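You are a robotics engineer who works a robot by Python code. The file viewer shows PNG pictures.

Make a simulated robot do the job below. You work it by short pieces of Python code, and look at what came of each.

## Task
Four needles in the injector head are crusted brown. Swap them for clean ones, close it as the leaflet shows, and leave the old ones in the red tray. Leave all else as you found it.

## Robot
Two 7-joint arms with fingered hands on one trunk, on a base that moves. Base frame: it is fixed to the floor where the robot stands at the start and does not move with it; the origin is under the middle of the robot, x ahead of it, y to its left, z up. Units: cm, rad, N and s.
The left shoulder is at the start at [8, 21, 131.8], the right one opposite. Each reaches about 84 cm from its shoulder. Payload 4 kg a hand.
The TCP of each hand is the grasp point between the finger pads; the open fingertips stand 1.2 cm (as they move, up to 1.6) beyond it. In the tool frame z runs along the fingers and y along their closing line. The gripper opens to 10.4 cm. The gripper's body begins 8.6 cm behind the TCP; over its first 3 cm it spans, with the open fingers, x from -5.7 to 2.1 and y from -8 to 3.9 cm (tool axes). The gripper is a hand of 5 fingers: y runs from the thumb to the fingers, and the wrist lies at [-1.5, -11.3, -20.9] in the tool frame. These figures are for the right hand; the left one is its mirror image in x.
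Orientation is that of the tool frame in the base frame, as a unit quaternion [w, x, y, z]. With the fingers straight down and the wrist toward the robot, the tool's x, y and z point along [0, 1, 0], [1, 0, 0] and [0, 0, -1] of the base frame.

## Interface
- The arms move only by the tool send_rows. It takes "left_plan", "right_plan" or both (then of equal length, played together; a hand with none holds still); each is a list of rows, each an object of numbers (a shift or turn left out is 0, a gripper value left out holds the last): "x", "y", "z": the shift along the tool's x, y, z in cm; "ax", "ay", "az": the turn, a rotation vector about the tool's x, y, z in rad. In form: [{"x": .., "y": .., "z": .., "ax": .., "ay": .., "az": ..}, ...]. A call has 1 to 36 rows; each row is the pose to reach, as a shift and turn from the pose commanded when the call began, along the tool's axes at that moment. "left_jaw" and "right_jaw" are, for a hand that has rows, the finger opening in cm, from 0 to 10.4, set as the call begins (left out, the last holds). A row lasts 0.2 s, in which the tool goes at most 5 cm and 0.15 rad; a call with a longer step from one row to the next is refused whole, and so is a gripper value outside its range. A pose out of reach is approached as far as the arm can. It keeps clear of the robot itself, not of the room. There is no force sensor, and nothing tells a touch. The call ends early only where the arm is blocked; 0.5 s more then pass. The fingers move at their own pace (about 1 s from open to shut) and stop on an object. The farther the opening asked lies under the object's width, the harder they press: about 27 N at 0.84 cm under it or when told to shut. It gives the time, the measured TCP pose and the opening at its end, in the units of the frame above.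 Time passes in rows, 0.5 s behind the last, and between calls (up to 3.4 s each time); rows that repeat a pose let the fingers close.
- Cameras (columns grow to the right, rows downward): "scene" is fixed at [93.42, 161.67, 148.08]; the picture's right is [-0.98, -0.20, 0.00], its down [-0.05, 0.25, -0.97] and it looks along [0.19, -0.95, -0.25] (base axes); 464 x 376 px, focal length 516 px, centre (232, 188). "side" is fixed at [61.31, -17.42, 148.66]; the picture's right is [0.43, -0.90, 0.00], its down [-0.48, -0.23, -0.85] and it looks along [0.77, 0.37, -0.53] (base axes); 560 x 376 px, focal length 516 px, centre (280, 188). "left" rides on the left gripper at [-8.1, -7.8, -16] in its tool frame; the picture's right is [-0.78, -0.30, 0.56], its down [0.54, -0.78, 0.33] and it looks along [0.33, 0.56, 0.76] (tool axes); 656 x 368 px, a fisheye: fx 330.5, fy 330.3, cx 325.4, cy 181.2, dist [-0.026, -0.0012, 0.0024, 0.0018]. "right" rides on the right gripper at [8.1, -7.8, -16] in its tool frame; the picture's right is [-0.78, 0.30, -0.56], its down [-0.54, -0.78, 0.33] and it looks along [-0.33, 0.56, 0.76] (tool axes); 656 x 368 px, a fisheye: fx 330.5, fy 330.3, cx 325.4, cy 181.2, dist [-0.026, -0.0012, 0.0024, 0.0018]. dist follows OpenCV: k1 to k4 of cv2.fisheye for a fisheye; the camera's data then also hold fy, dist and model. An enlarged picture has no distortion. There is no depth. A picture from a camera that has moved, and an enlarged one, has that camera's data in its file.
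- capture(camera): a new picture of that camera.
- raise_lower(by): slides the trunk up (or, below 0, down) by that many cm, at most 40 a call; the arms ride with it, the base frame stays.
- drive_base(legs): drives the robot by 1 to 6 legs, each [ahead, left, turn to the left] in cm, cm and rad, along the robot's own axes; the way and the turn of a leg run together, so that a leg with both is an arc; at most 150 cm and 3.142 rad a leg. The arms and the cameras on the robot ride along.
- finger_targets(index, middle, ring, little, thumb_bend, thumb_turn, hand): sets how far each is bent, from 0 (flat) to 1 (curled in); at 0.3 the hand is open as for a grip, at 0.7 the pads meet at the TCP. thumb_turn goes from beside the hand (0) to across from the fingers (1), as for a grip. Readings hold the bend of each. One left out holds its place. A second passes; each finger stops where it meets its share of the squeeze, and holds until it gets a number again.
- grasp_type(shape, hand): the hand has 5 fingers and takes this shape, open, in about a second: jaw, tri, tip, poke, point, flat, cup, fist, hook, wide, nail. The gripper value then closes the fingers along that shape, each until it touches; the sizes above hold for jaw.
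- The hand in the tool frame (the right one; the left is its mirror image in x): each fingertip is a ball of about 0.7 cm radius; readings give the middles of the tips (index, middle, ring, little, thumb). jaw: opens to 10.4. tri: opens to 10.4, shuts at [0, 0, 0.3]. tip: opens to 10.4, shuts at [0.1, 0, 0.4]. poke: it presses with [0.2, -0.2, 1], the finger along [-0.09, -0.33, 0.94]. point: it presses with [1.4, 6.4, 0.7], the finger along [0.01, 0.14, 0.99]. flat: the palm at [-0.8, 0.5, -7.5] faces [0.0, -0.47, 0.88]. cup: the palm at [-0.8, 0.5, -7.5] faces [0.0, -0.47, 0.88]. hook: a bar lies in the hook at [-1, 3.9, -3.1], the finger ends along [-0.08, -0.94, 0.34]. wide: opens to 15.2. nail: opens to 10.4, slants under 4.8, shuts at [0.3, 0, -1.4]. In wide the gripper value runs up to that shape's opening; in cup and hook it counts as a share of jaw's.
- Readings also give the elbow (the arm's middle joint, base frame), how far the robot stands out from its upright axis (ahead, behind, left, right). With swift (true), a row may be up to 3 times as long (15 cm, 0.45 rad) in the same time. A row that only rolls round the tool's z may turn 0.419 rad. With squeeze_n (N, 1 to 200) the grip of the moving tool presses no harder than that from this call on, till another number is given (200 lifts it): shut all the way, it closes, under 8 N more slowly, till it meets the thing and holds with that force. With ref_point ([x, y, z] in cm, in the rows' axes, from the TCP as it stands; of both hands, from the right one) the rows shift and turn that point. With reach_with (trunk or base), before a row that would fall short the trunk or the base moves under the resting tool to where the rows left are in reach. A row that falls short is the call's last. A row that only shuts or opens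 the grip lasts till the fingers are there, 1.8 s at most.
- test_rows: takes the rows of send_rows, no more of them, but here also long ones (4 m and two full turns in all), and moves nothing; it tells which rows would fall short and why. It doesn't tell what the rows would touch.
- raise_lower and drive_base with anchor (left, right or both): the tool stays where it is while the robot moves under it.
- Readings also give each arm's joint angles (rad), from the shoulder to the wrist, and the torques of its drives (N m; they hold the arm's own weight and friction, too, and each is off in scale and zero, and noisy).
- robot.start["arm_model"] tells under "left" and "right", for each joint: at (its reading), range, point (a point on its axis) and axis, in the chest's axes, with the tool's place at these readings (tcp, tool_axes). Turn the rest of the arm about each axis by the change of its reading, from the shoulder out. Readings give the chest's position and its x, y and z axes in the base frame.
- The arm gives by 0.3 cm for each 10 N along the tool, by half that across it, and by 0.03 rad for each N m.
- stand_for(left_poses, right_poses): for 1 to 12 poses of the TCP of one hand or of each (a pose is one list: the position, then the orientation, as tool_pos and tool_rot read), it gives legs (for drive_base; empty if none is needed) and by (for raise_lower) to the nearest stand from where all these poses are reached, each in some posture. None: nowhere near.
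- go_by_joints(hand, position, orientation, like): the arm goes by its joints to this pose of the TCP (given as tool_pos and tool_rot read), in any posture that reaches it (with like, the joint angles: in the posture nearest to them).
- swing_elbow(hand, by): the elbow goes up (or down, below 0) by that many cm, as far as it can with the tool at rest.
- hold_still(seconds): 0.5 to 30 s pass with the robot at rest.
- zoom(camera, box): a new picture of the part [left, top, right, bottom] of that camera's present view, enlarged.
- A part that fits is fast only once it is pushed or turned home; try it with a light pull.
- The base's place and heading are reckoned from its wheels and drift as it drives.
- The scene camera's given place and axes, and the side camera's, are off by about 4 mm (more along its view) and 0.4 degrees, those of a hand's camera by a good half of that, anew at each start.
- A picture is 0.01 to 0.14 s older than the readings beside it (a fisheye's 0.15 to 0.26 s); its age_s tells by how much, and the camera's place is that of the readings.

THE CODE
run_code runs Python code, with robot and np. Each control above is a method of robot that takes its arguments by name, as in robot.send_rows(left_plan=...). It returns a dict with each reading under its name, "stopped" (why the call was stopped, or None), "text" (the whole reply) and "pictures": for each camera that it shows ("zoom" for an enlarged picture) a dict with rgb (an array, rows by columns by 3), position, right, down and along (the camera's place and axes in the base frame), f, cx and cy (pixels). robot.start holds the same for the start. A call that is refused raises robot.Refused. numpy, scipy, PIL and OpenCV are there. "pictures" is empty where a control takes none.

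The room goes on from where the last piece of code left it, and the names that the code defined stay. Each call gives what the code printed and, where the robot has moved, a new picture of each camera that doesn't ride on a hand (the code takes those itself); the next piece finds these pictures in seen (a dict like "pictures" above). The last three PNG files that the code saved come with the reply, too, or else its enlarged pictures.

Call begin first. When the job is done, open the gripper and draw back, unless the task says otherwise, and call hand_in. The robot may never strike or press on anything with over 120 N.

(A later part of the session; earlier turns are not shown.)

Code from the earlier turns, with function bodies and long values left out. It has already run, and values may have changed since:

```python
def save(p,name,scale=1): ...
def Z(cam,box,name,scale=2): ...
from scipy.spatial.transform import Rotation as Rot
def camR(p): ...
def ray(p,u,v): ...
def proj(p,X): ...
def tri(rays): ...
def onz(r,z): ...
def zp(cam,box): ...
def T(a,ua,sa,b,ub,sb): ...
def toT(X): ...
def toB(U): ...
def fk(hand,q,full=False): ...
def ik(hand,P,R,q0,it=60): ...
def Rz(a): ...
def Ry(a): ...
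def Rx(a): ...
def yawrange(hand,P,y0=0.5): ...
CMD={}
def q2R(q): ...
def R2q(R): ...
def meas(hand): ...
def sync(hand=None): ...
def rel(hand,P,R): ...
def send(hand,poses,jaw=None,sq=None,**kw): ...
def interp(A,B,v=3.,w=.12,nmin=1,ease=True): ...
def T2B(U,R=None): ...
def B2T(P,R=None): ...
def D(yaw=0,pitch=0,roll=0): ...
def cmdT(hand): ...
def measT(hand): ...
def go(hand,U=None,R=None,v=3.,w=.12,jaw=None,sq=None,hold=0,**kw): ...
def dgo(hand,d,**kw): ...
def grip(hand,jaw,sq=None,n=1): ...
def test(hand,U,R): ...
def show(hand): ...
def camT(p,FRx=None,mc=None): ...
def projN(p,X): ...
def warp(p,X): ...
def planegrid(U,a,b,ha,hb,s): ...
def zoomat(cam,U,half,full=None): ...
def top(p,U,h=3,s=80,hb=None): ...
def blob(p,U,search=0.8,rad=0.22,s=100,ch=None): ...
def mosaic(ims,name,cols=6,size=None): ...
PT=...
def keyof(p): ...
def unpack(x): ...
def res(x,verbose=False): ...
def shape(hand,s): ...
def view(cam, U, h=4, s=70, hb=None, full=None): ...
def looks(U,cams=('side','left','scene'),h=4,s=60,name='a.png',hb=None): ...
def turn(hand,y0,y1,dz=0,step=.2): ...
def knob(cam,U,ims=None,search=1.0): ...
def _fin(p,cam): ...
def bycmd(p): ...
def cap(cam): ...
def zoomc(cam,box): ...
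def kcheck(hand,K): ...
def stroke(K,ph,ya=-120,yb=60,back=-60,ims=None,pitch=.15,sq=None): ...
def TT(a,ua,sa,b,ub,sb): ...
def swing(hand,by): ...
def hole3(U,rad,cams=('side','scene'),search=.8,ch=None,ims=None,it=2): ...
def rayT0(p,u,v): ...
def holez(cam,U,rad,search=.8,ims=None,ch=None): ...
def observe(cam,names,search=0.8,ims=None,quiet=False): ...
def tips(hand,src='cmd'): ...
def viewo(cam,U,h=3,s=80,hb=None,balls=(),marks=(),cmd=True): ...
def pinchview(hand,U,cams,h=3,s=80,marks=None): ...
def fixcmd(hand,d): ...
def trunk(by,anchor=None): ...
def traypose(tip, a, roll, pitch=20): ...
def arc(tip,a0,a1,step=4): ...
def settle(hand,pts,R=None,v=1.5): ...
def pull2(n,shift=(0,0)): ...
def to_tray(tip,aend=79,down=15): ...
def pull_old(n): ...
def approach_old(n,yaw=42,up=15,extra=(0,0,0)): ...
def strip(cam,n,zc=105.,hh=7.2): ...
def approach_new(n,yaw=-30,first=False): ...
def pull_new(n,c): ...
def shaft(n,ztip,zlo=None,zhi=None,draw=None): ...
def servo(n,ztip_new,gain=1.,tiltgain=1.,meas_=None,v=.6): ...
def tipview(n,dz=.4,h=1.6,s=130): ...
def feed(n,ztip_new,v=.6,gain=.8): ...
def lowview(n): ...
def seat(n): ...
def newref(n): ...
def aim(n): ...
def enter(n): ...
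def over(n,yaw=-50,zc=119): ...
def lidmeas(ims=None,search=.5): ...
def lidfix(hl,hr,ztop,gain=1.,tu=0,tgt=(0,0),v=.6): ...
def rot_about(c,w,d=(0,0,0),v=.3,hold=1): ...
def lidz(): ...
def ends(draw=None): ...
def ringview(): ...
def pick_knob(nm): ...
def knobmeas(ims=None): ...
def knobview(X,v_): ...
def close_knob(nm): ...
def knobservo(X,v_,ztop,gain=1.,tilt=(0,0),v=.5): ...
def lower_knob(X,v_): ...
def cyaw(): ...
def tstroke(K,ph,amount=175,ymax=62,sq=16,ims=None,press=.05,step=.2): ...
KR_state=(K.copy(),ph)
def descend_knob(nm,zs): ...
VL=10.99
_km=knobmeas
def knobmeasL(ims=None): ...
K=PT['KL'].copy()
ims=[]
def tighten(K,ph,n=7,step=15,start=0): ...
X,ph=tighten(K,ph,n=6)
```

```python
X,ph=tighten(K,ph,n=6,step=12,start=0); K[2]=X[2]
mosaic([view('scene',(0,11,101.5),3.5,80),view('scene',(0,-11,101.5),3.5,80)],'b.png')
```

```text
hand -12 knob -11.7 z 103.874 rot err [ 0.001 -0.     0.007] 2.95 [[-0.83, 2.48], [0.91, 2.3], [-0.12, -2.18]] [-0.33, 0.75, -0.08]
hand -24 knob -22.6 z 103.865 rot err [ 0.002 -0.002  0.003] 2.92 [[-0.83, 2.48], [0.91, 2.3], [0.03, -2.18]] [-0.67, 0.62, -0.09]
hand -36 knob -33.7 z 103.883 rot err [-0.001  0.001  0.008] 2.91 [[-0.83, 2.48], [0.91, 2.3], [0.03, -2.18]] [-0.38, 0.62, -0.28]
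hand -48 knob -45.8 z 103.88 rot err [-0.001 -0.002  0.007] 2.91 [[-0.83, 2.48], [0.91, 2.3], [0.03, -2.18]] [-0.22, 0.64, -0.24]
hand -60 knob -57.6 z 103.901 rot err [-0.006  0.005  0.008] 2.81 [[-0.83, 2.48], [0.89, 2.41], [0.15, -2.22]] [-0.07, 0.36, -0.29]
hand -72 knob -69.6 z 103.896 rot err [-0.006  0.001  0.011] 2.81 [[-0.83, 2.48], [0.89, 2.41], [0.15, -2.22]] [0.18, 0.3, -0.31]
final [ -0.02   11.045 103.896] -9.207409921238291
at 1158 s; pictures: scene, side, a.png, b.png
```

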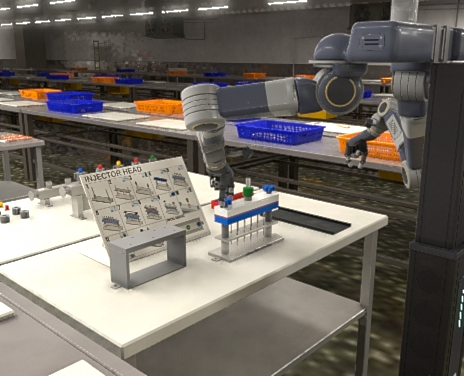

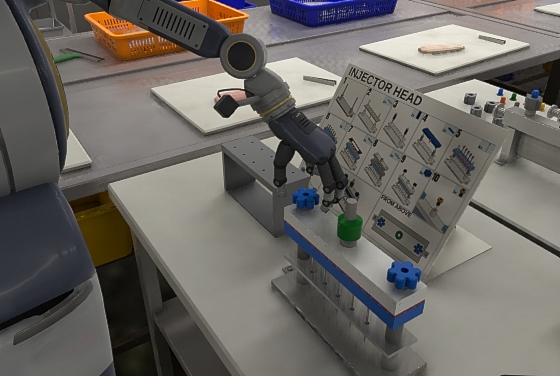

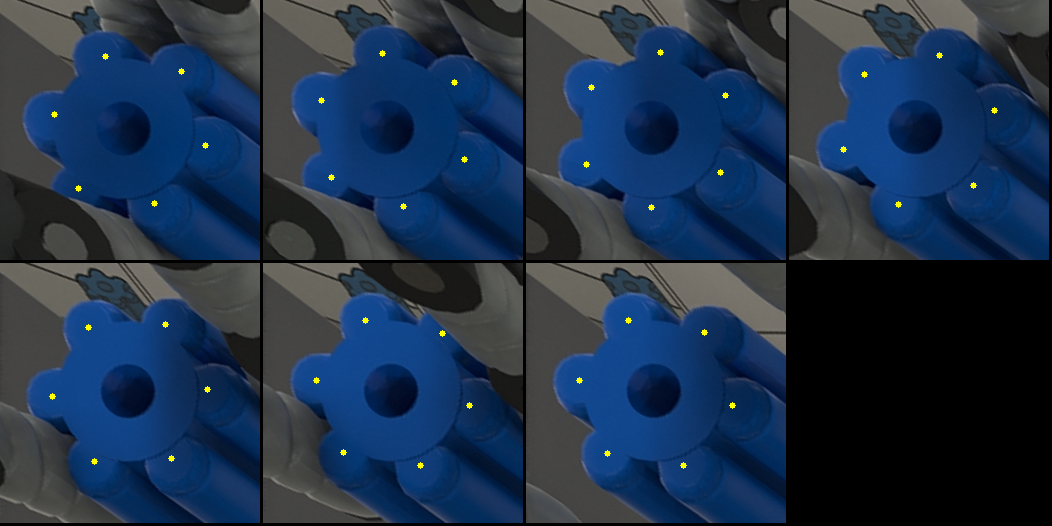

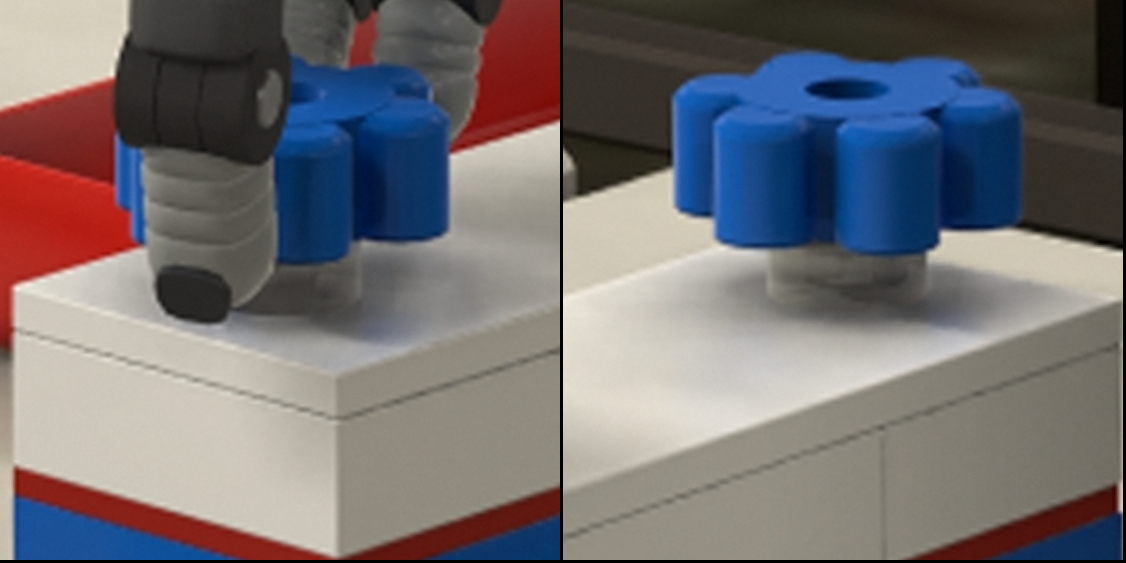

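```python
dgo('left',(0,0,10.5),v=2.5); go('left',(0,-11.03,114),D(-60),v=4)
K,ph=KR_state; K=K.copy()
settle('left',[(0,-11.03,z) for z in(109,107,106)])
go('left',(0,-11.03,K[2]-.5),v=1); show('left')
X,ph=knob('side',K,None,search=.4); print(X,ph)
X,ph=tighten(K,ph,n=5,step=15,start=0); K[2]=X[2]
X,ph=tighten(K,ph,n=6,step=12,start=0); K[2]=X[2]
```

```text
offset [0.057 0.01  0.132] spread [0.049 0.04  0.059]
left t 1167.2 T [ -0.012 -11.072 103.332] err [-0.012 -0.042 -0.149] rot err [ 0.001  0.005 -0.003] open 6.27 
   elbow [-14.579  24.86  137.577] q [0.024, 1.456, -2.018, 1.147, 1.566, -0.476, 0.129] chest z 140.48
[ -0.001 -11.028 103.981] -3.194531772422863
hand -15 knob -17.8 z 103.926 rot err [0.005 0.002 0.002] 2.98 [[-0.92, 2.5], [0.8, 2.46], [-0.06, -2.12]] [-0.26, 0.17, -0.08]
hand -30 knob -24.3 z 103.924 rot err [ 0.002 -0.005  0.001] 2.48 [[-0.95, 2.13], [0.95, 2.06], [0.07, -1.73]] [-0.49, 0.56, 0.05]
hand -45 knob -40.8 z 103.949 rot err [ 0.001 -0.002  0.001] 2.44 [[-0.95, 2.13], [0.95, 2.06], [0.07, -1.73]] [-0.15, 1.25, 0.07]
hand -60 knob -60.1 z 103.958 rot err [-0.003 -0.     0.001] 2.42 [[-0.95, 2.13], [0.95, 2.06], [0.07, -1.73]] [0.38, 1.11, 0.07]
hand -75 knob -72.8 z 103.944 rot err [ 0.001  0.002 -0.001] 2.39 [[-0.91, 2.16], [0.95, 2.06], [0.07, -1.73]] [0.74, 0.73, 0.04]
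final [ -0.002 -11.027 103.954] -16.93483293659549
hand -12 knob -8.5 z 103.922 rot err [0.002 0.001 0.001] 2.88 [[-0.76, 2.25], [0.95, 2.34], [-0.15, -2.2]] [-0.15, -0.24, -0.16]
hand -24 knob -19.1 z 103.926 rot err [0.003 0.002 0.006] 2.87 [[-0.76, 2.25], [0.95, 2.34], [0.02, -2.12]] [-0.14, 0.06, -0.15]
hand -36 knob -33.2 z 103.951 rot err [-0.005  0.     0.006] 2.77 [[-1.07, 2.36], [0.95, 2.34], [0.03, -2.25]] [-0.21, 0.09, -0.21]
hand -48 knob -46.8 z 103.943 rot err [-0.001  0.001  0.003] 2.78 [[-0.94, 2.19], [0.95, 2.34], [0.01, -2.34]] [-0.26, 0.37, -0.2]
hand -60 knob -56.7 z 103.936 rot err [-0.004  0.002  0.008] 2.78 [[-0.94, 2.19], [0.92, 2.3], [0.07, -2.29]] [-0.14, -0.29, -0.22]
hand -72 knob -68.7 z 103.933 rot err [-0.001  0.001 -0.   ] 2.79 [[-0.94, 2.19], [0.92, 2.3], [0.07, -2.29]] [0.28, 0.14, -0.15]
final [ -0.002 -11.027 103.943] -25.652414288516802
at 1200 s; pictures: scene, side, a.png
```

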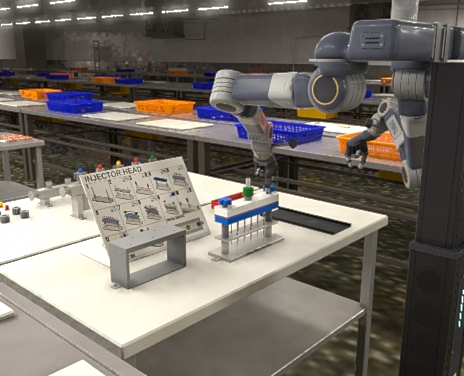

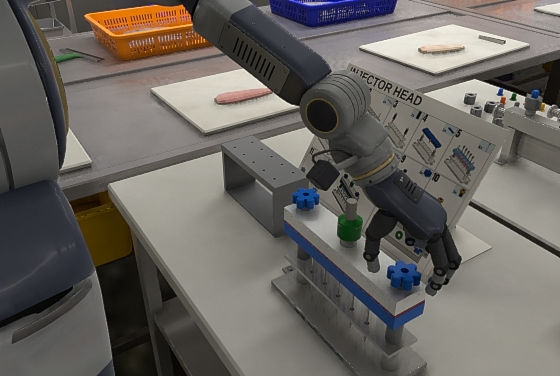

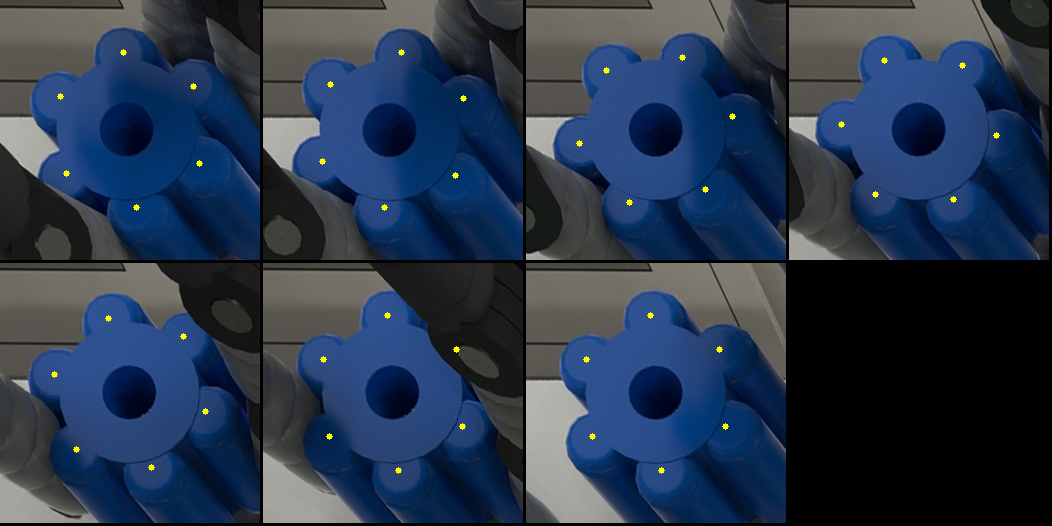

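```python
X,ph=tighten(K,ph,n=8,step=12,start=60 if ph<-10 else 0); K[2]=X[2]
```

```text
hand -12 knob -29.2 z 103.913 rot err [0.002 0.004 0.006] 3.1 [[-0.93, 2.59], [0.87, 2.44], [-0.33, -1.96]] [-1.24, 0.25, -0.08]
hand -24 knob -21.3 z 103.868 rot err [0.005 0.005 0.003] 3.04 [[-0.93, 2.59], [0.87, 2.44], [-0.07, -1.97]] [-1.31, 0.29, -0.06]
hand -36 knob -31.3 z 103.875 rot err [-0.     0.003  0.006] 3.03 [[-0.93, 2.59], [0.87, 2.44], [-0.07, -1.97]] [-1.93, 0.56, -0.02]
hand -48 knob -46.5 z 103.858 rot err [0.006 0.003 0.009] 3.04 [[-0.85, 2.53], [0.87, 2.44], [-0.07, -1.97]] [-1.27, 0.45, -0.19]
hand -60 knob -45.7 z 103.861 rot err [0.    0.002 0.003] 2.81 [[-1.0, 2.26], [0.9, 2.4], [0.13, -1.99]] [-1.61, -0.52, -0.25]
hand -72 knob -50.1 z 103.87 rot err [ 0.    -0.001  0.007] 2.54 [[-1.03, 1.97], [1.05, 2.27], [-0.41, -1.79]] [-1.33, 0.46, -0.3]
knob has stopped
final [ -0.002 -11.027 103.918] -16.442614836051327
at 1217 s; pictures: scene, side, a.png
```

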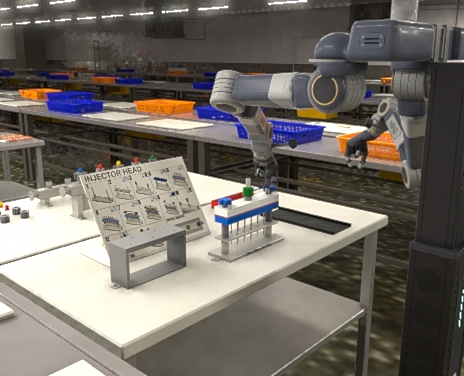

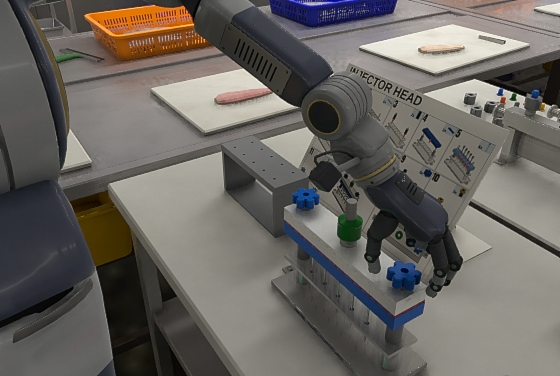

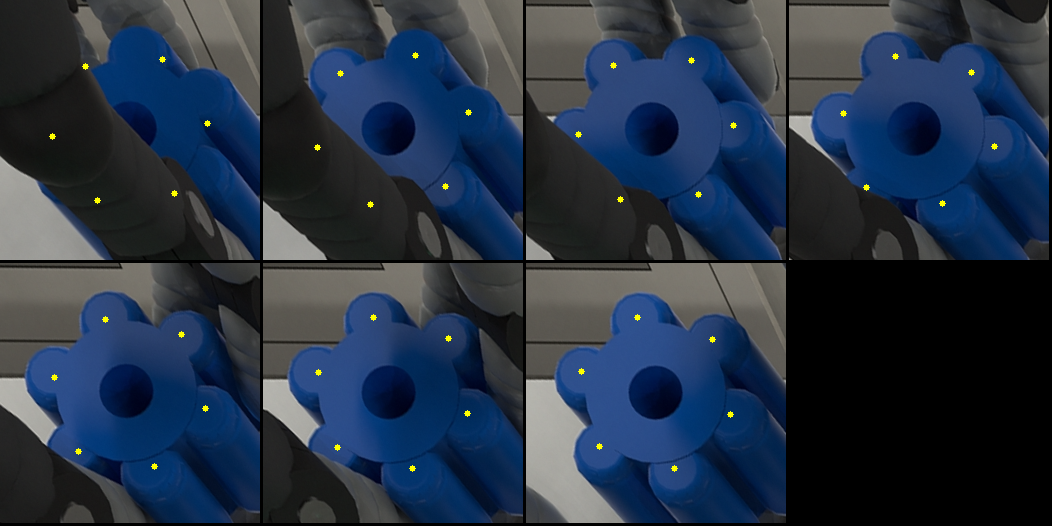

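```python
dgo('left',(0,0,10.5),v=2.5); go('left',(0,11.03,114),D(-60),v=4)
K=PT['KL'].copy(); K[2]=103.9
settle('left',[(0,11.03,z) for z in(109,107,106)])
go('left',(0,11.03,K[2]-.5),v=1); show('left')
X,ph=knob('side',K,None,search=.4); print(X,ph)
X,ph=tighten(K,ph,n=6,step=12,start=0)
```

```text
offset [-0.011  0.049 -0.205] spread [0.05  0.036 0.057]
left t 1225.6 T [ -0.079  11.028 103.439] err [-0.079 -0.002  0.039] rot err [0.001 0.002 0.003] open 6.22 
   elbow [-22.977  42.464 136.176] q [0.688, 1.417, -1.969, 1.424, 1.777, -0.552, -0.487] chest z 140.15
[ -0.02   11.045 103.892] -9.436536362822867
hand -12 knob -3.7 z 103.854 rot err [0.    0.002 0.008] 2.85 [[-0.71, 2.52], [0.94, 2.31], [-0.31, -2.12]] [-0.32, 0.76, -0.14]
hand -24 knob -11.1 z 103.853 rot err [-0.007  0.004  0.001] 2.59 [[-1.06, 1.71], [0.95, 2.3], [0.14, -1.94]] [-1.33, 0.56, -0.41]
hand -36 knob -18.1 z 103.879 rot err [-0.004  0.004  0.01 ] 2.16 [[-0.96, 1.74], [0.97, 2.06], [-0.19, -1.91]] [-1.11, 1.31, -0.49]
knob has stopped
final [ -0.018  11.044 103.898] -26.55735374721815
at 1238 s; pictures: scene, side, a.png
```

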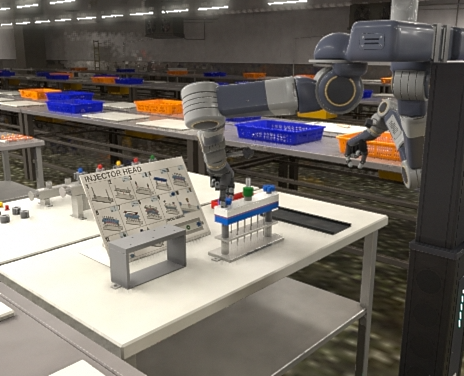

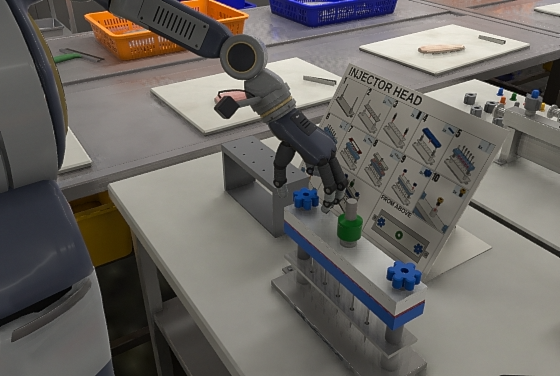

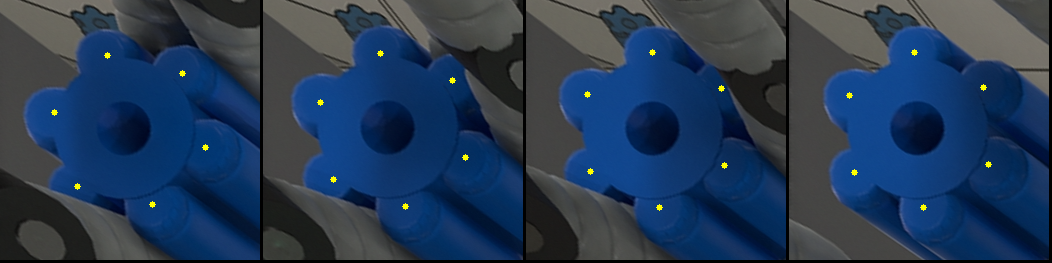

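```python
show('left'); show('right')
r=dgo('left',(0,0,11),v=2.5)
show('left')
```

```text
left t 1238.5 T [ -0.029  10.965 103.489] err [-0.029 -0.065  0.107] rot err [ 0.003  0.001 -0.001] open 6.15 
   elbow [-22.976  42.042 136.196] q [0.684, 1.417, -1.969, 1.426, 1.772, -0.553, -0.48] chest z 140.26
right t 1238.5 T [-12.757 -46.347 107.8  ] err [ 0.505  0.074 -0.131] rot err [0.001 0.006 0.003] open 2.63 
   elbow [-43.287 -31.196 112.331] q [1.442, 0.428, -0.586, 1.737, 0.695, -1.574, -0.634] chest z 140.26
left t 1240.4 T [  0.059  11.001 114.439] err [ 0.059 -0.029  0.057] rot err [0.004 0.004 0.001] open 6.15 
   elbow [-23.52   43.542 142.975] q [0.73, 1.649, -1.822, 1.55, 1.895, -0.71, -0.394] chest z 140.47
at 1240 s; pictures: scene, side
```

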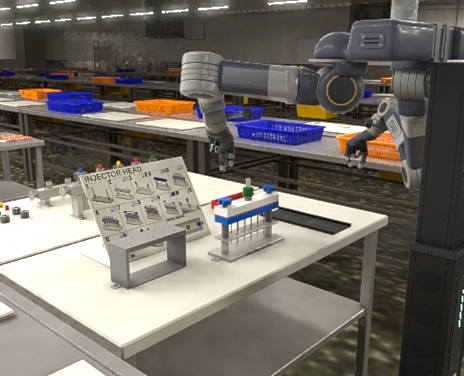

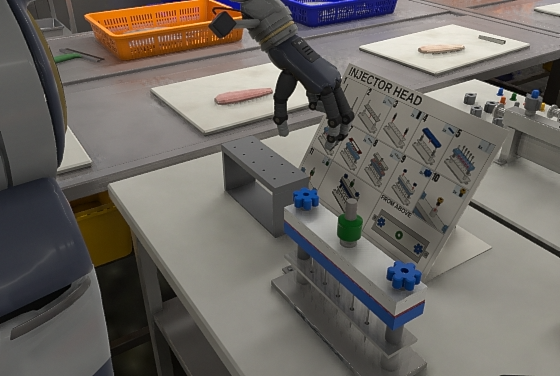

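```python
r=go('left',(-14,35,120),D(-20),v=4,jaw=10)
show('left')
grip('right',10)
z=robot.zoom(camera='side',box=[300,55,510,285])
save(z['pictures']['zoom'],'leaf.png',1) 
a=view('scene',(0,0,97),14,40,13)
b=view('side',(0,0,97),16,40,13)
print(type(a),type(b))
```

```text
left t 1243.1 T [-13.982  34.863 119.996] err [ 0.018 -0.137 -0.004] rot err [-0.001  0.004  0.002] open 9.61 
   elbow [-51.688  49.847 147.823] q [1.754, 1.803, -1.679, 2.066, 1.796, -0.726, -0.115] chest z 140.37
<class 'numpy.ndarray'> <class 'numpy.ndarray'>
at 1249 s; pictures: scene, side, leaf.png
```

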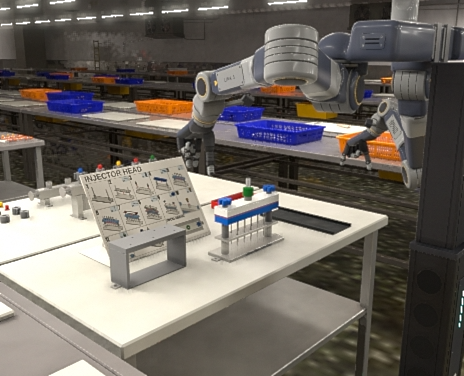

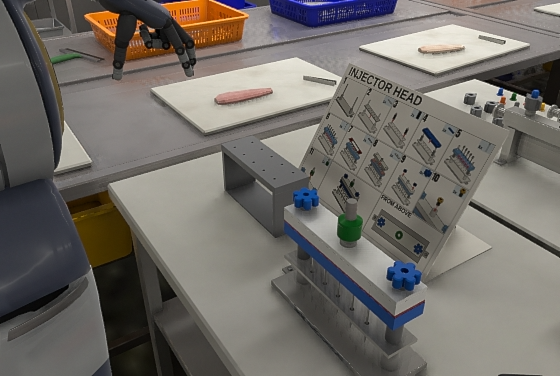

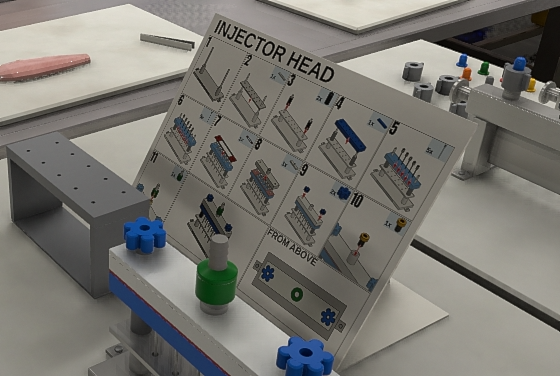

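```python
from PIL import Image
Image.fromarray(a).save('fa.png'); Image.fromarray(b).save('fb.png')
z=robot.zoom(camera='scene',box=[70,150,215,265])
save(z['pictures']['zoom'],'leaf.png',2)
```

```text
at 1251 s; pictures: fa.png, fb.png, leaf.png
```

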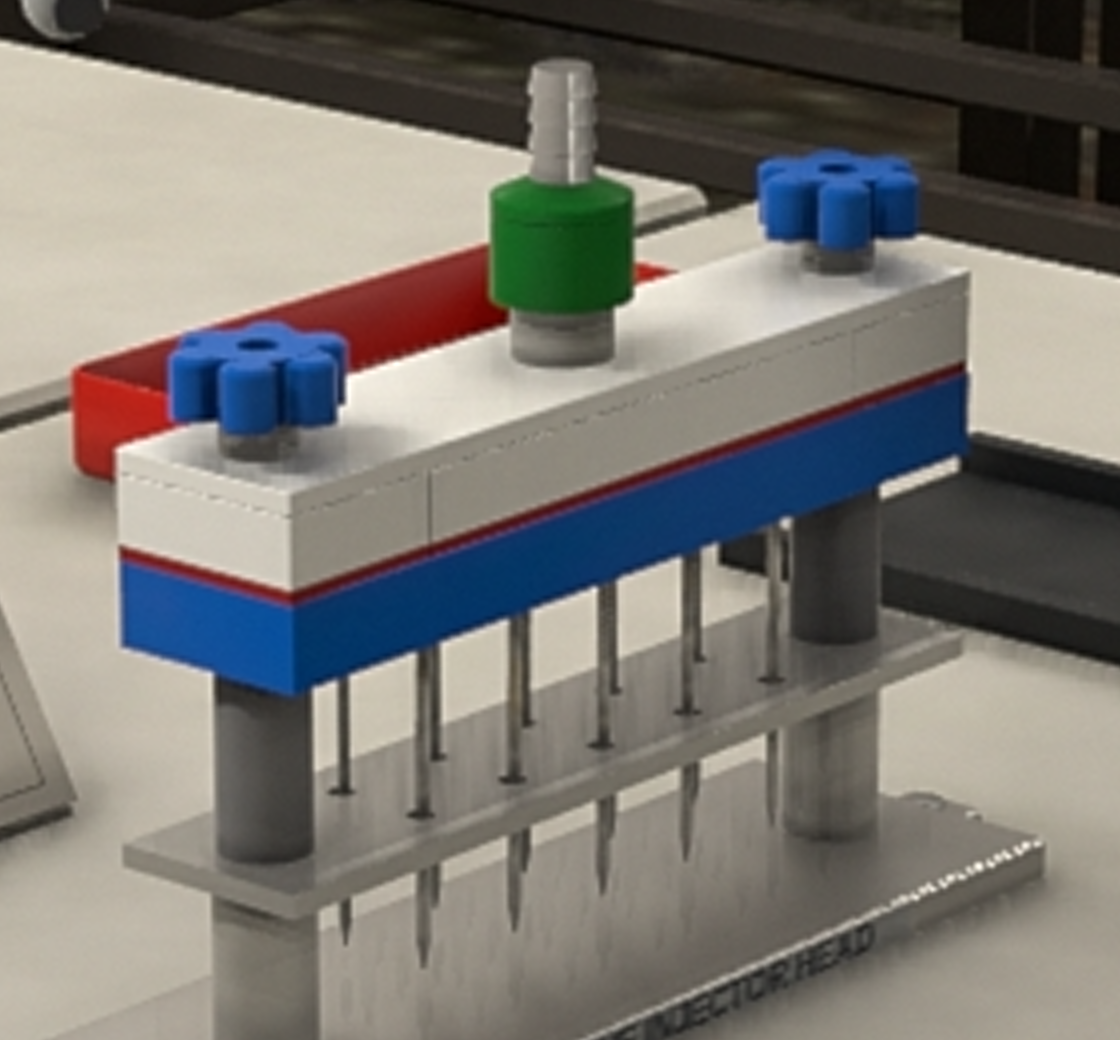

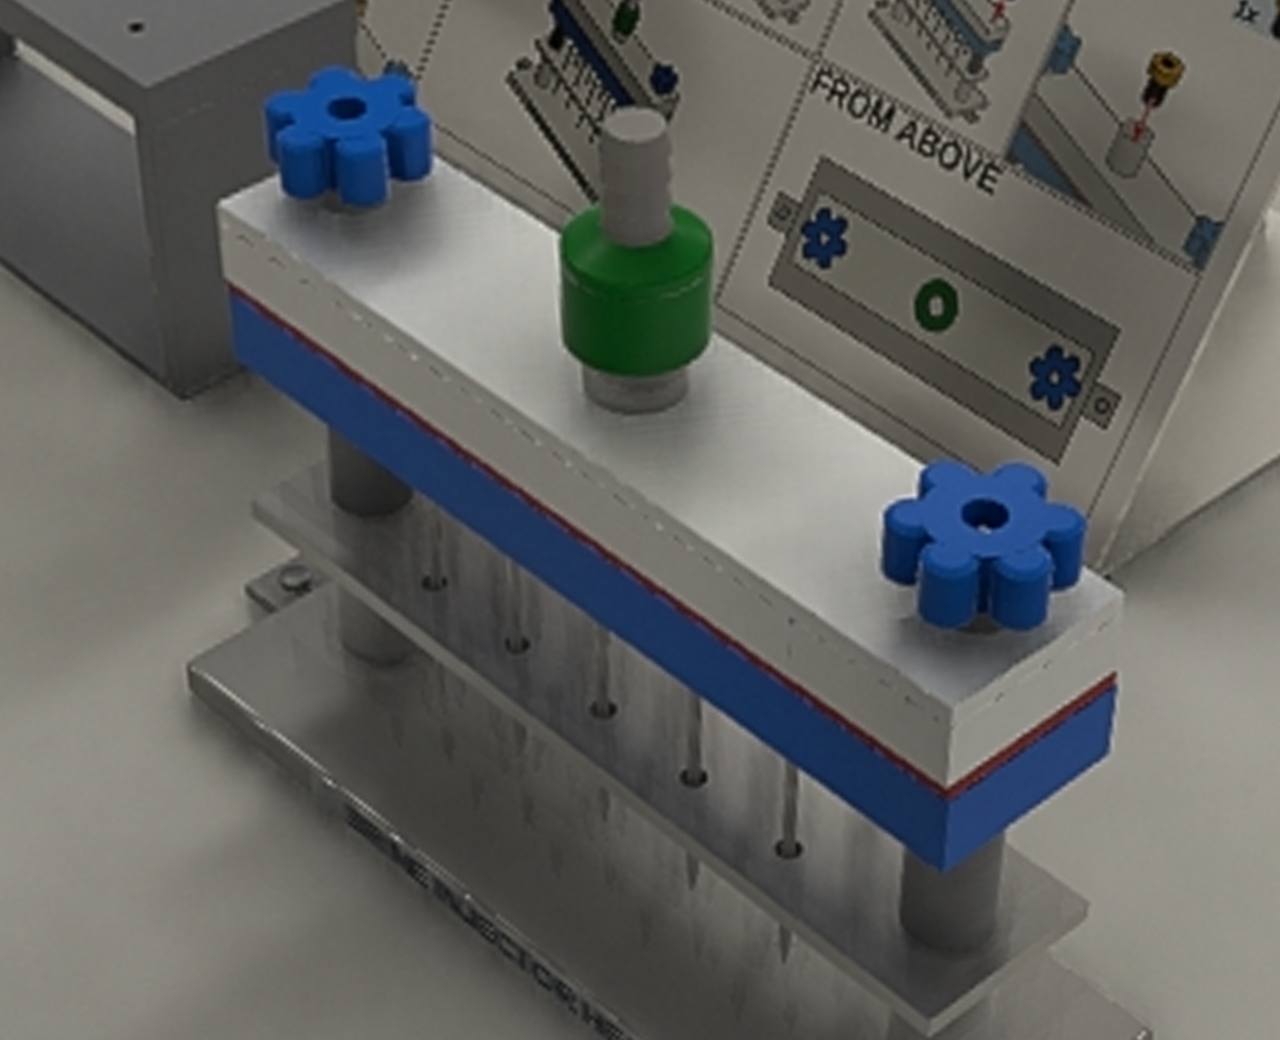

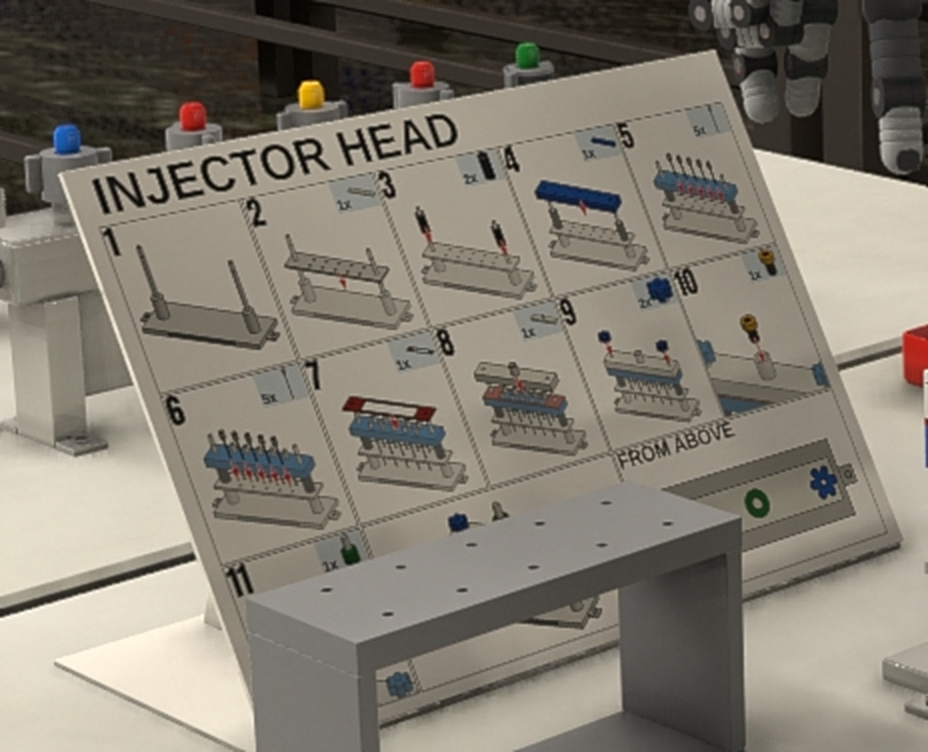

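```python
p=cap('right'); save(p,'r.png',2)
try:
    z=zoomat('right',(34,-34,85),60); save(z,'rz.png',2)
except Exception as e: print('err',e)
p=cap('left'); save(p,'l.png',2)
import inspect
```

```text
at 1255 s; pictures: r.png, rz.png, l.png
```

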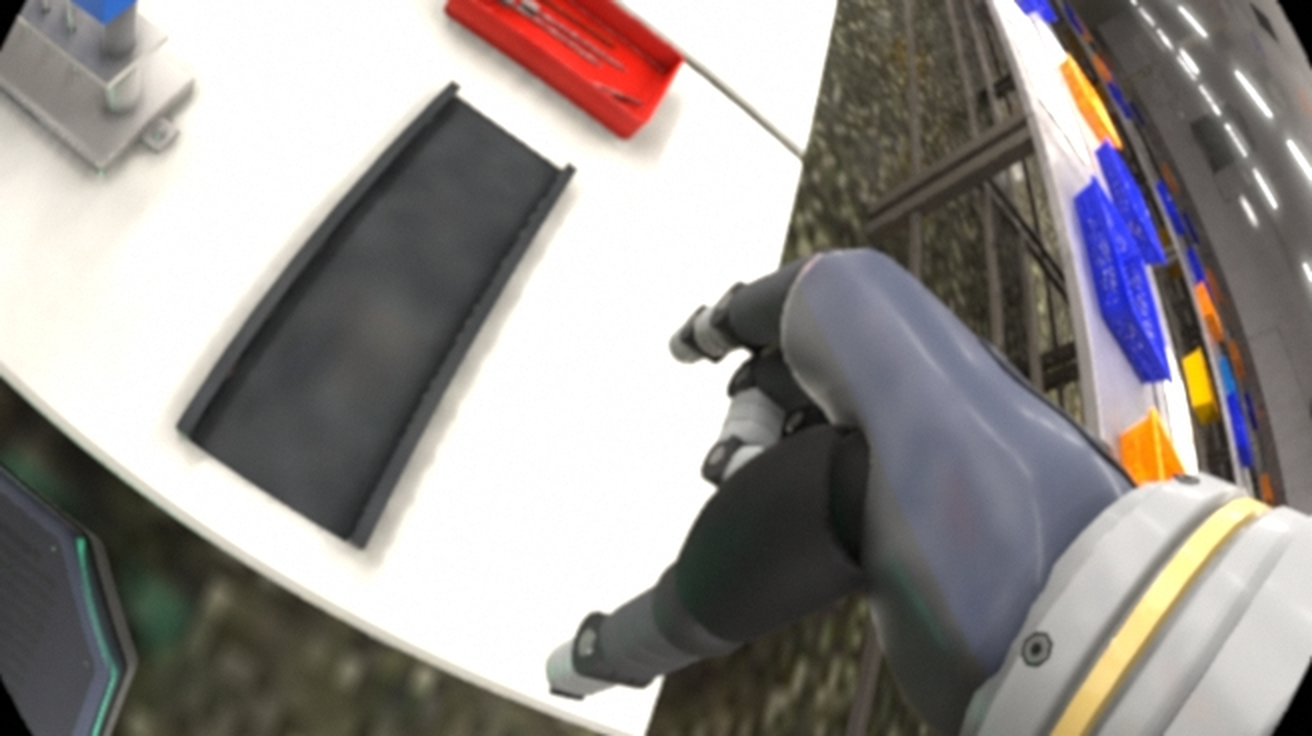

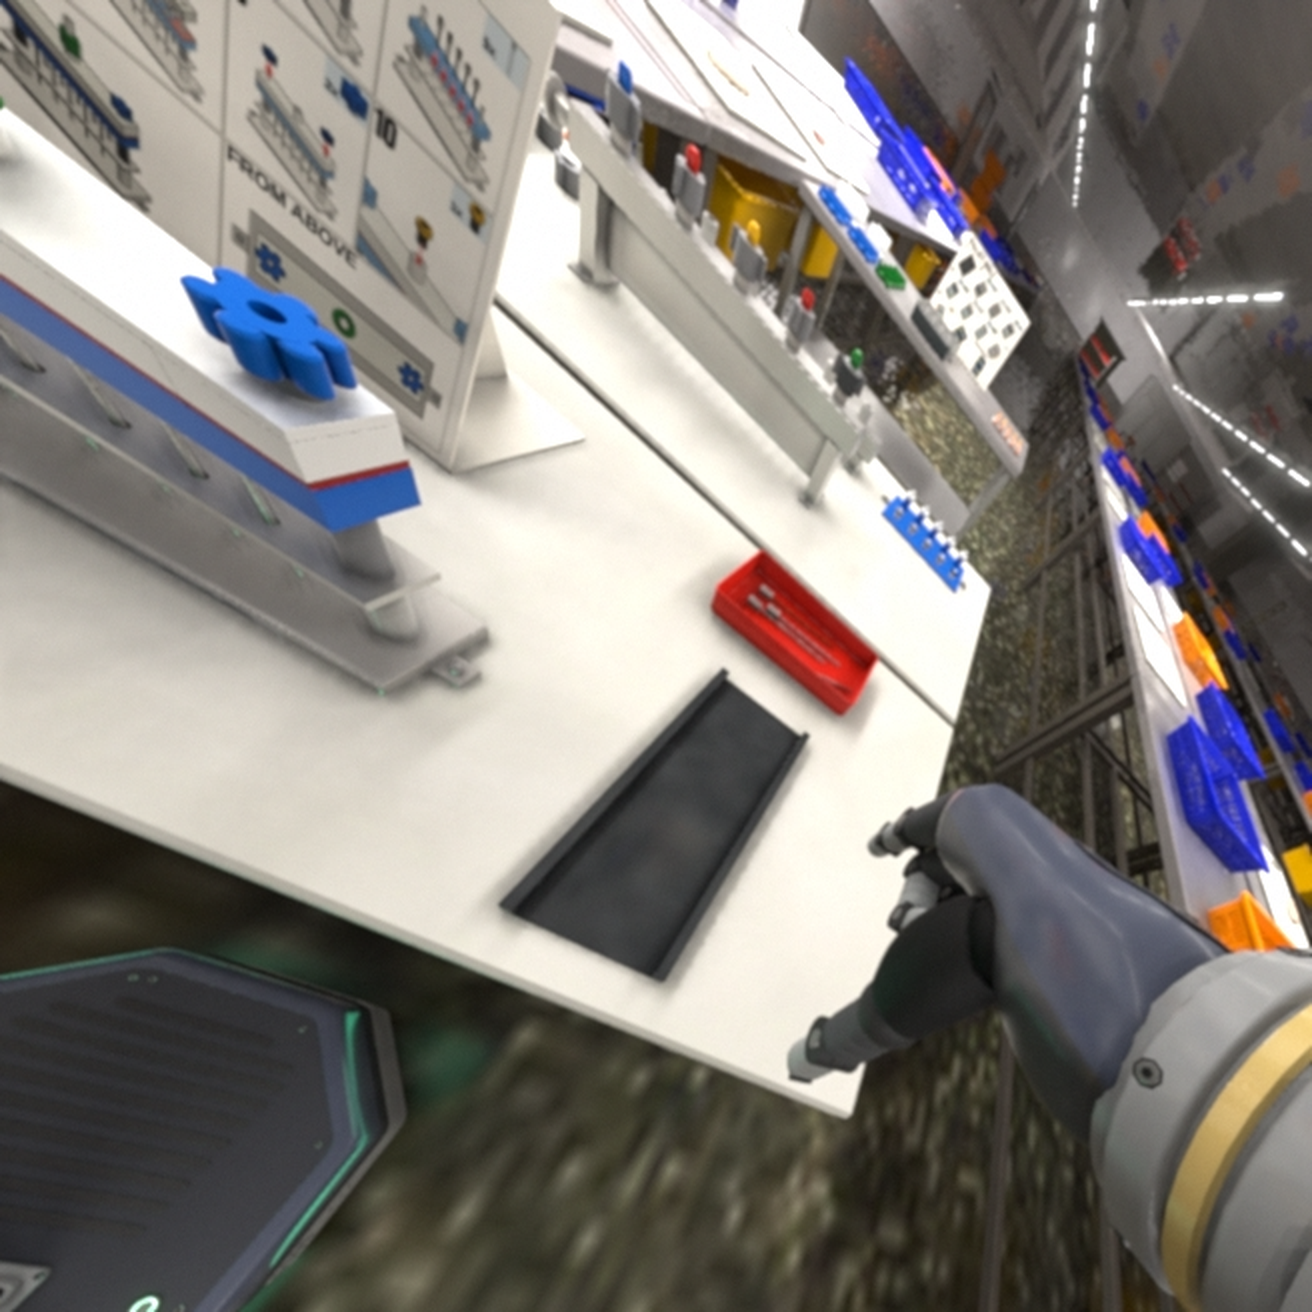

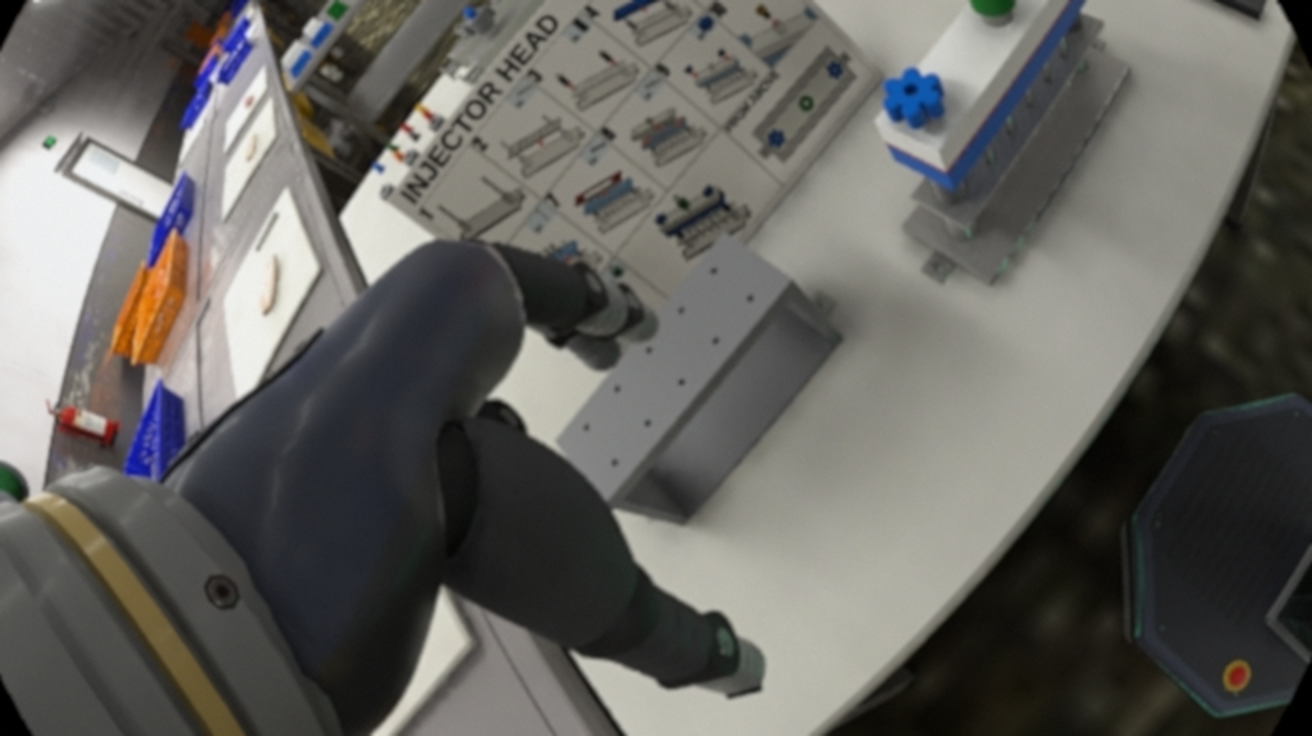

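```python
z=zoomc('right',[215,0,350,75]); save(z,'rz.png',2)
```

```text
at 1257 s; pictures: rz.png
```

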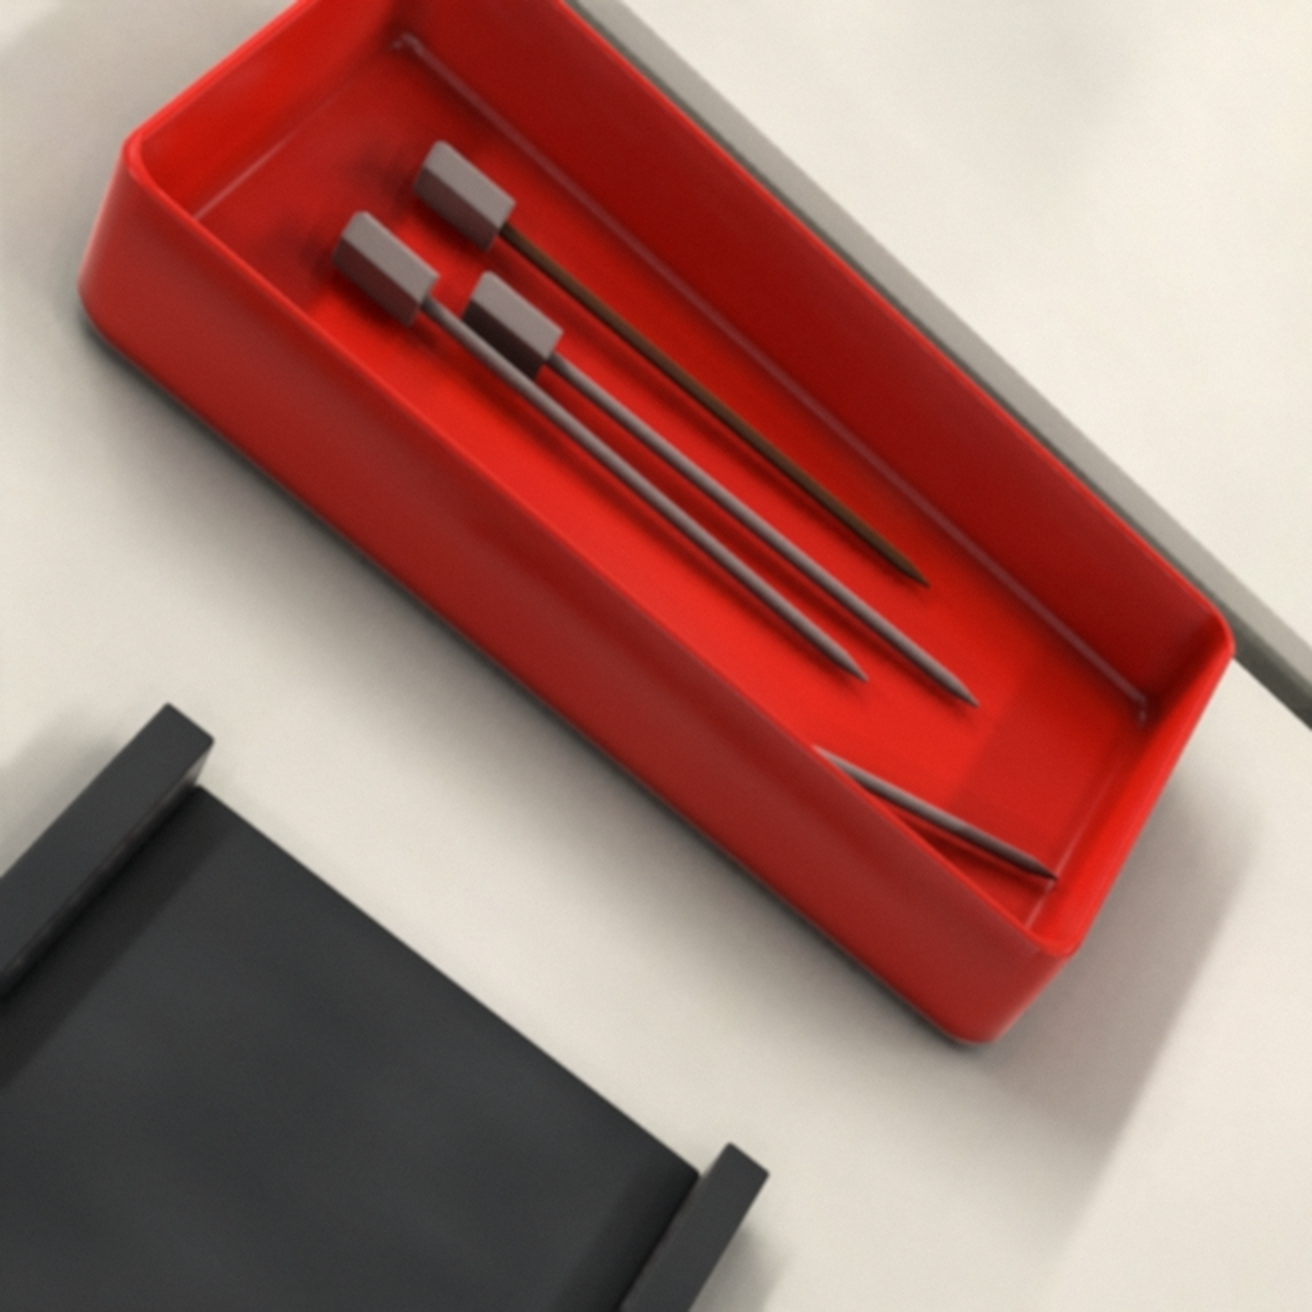

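```python
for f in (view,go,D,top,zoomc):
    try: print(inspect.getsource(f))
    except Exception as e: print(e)
a=view('scene',(0,0,91),9,60,7); Image.fromarray(a).save('fa.png')
b=view('side',(0,0,91),9,60,8); Image.fromarray(b).save('fb.png')
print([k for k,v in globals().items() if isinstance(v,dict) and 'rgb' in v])
```

```text
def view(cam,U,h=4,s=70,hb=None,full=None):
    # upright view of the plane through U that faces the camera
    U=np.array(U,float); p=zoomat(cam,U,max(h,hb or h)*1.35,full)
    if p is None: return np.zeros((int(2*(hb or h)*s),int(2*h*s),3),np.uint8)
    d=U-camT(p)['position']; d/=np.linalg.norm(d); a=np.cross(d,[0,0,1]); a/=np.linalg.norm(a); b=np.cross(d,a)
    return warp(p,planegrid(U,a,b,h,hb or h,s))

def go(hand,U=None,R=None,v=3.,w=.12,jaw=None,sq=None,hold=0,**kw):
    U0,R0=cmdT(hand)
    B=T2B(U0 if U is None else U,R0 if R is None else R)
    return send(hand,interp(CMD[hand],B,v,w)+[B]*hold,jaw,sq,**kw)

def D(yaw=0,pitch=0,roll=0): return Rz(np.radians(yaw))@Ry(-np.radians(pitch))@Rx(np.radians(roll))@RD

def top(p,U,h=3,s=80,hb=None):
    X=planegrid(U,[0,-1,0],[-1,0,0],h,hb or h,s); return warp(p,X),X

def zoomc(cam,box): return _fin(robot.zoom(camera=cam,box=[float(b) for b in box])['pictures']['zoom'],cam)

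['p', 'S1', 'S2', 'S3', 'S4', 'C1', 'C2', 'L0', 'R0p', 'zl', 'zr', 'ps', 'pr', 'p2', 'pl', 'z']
at 1260 s; pictures: fa.png, fb.png
```

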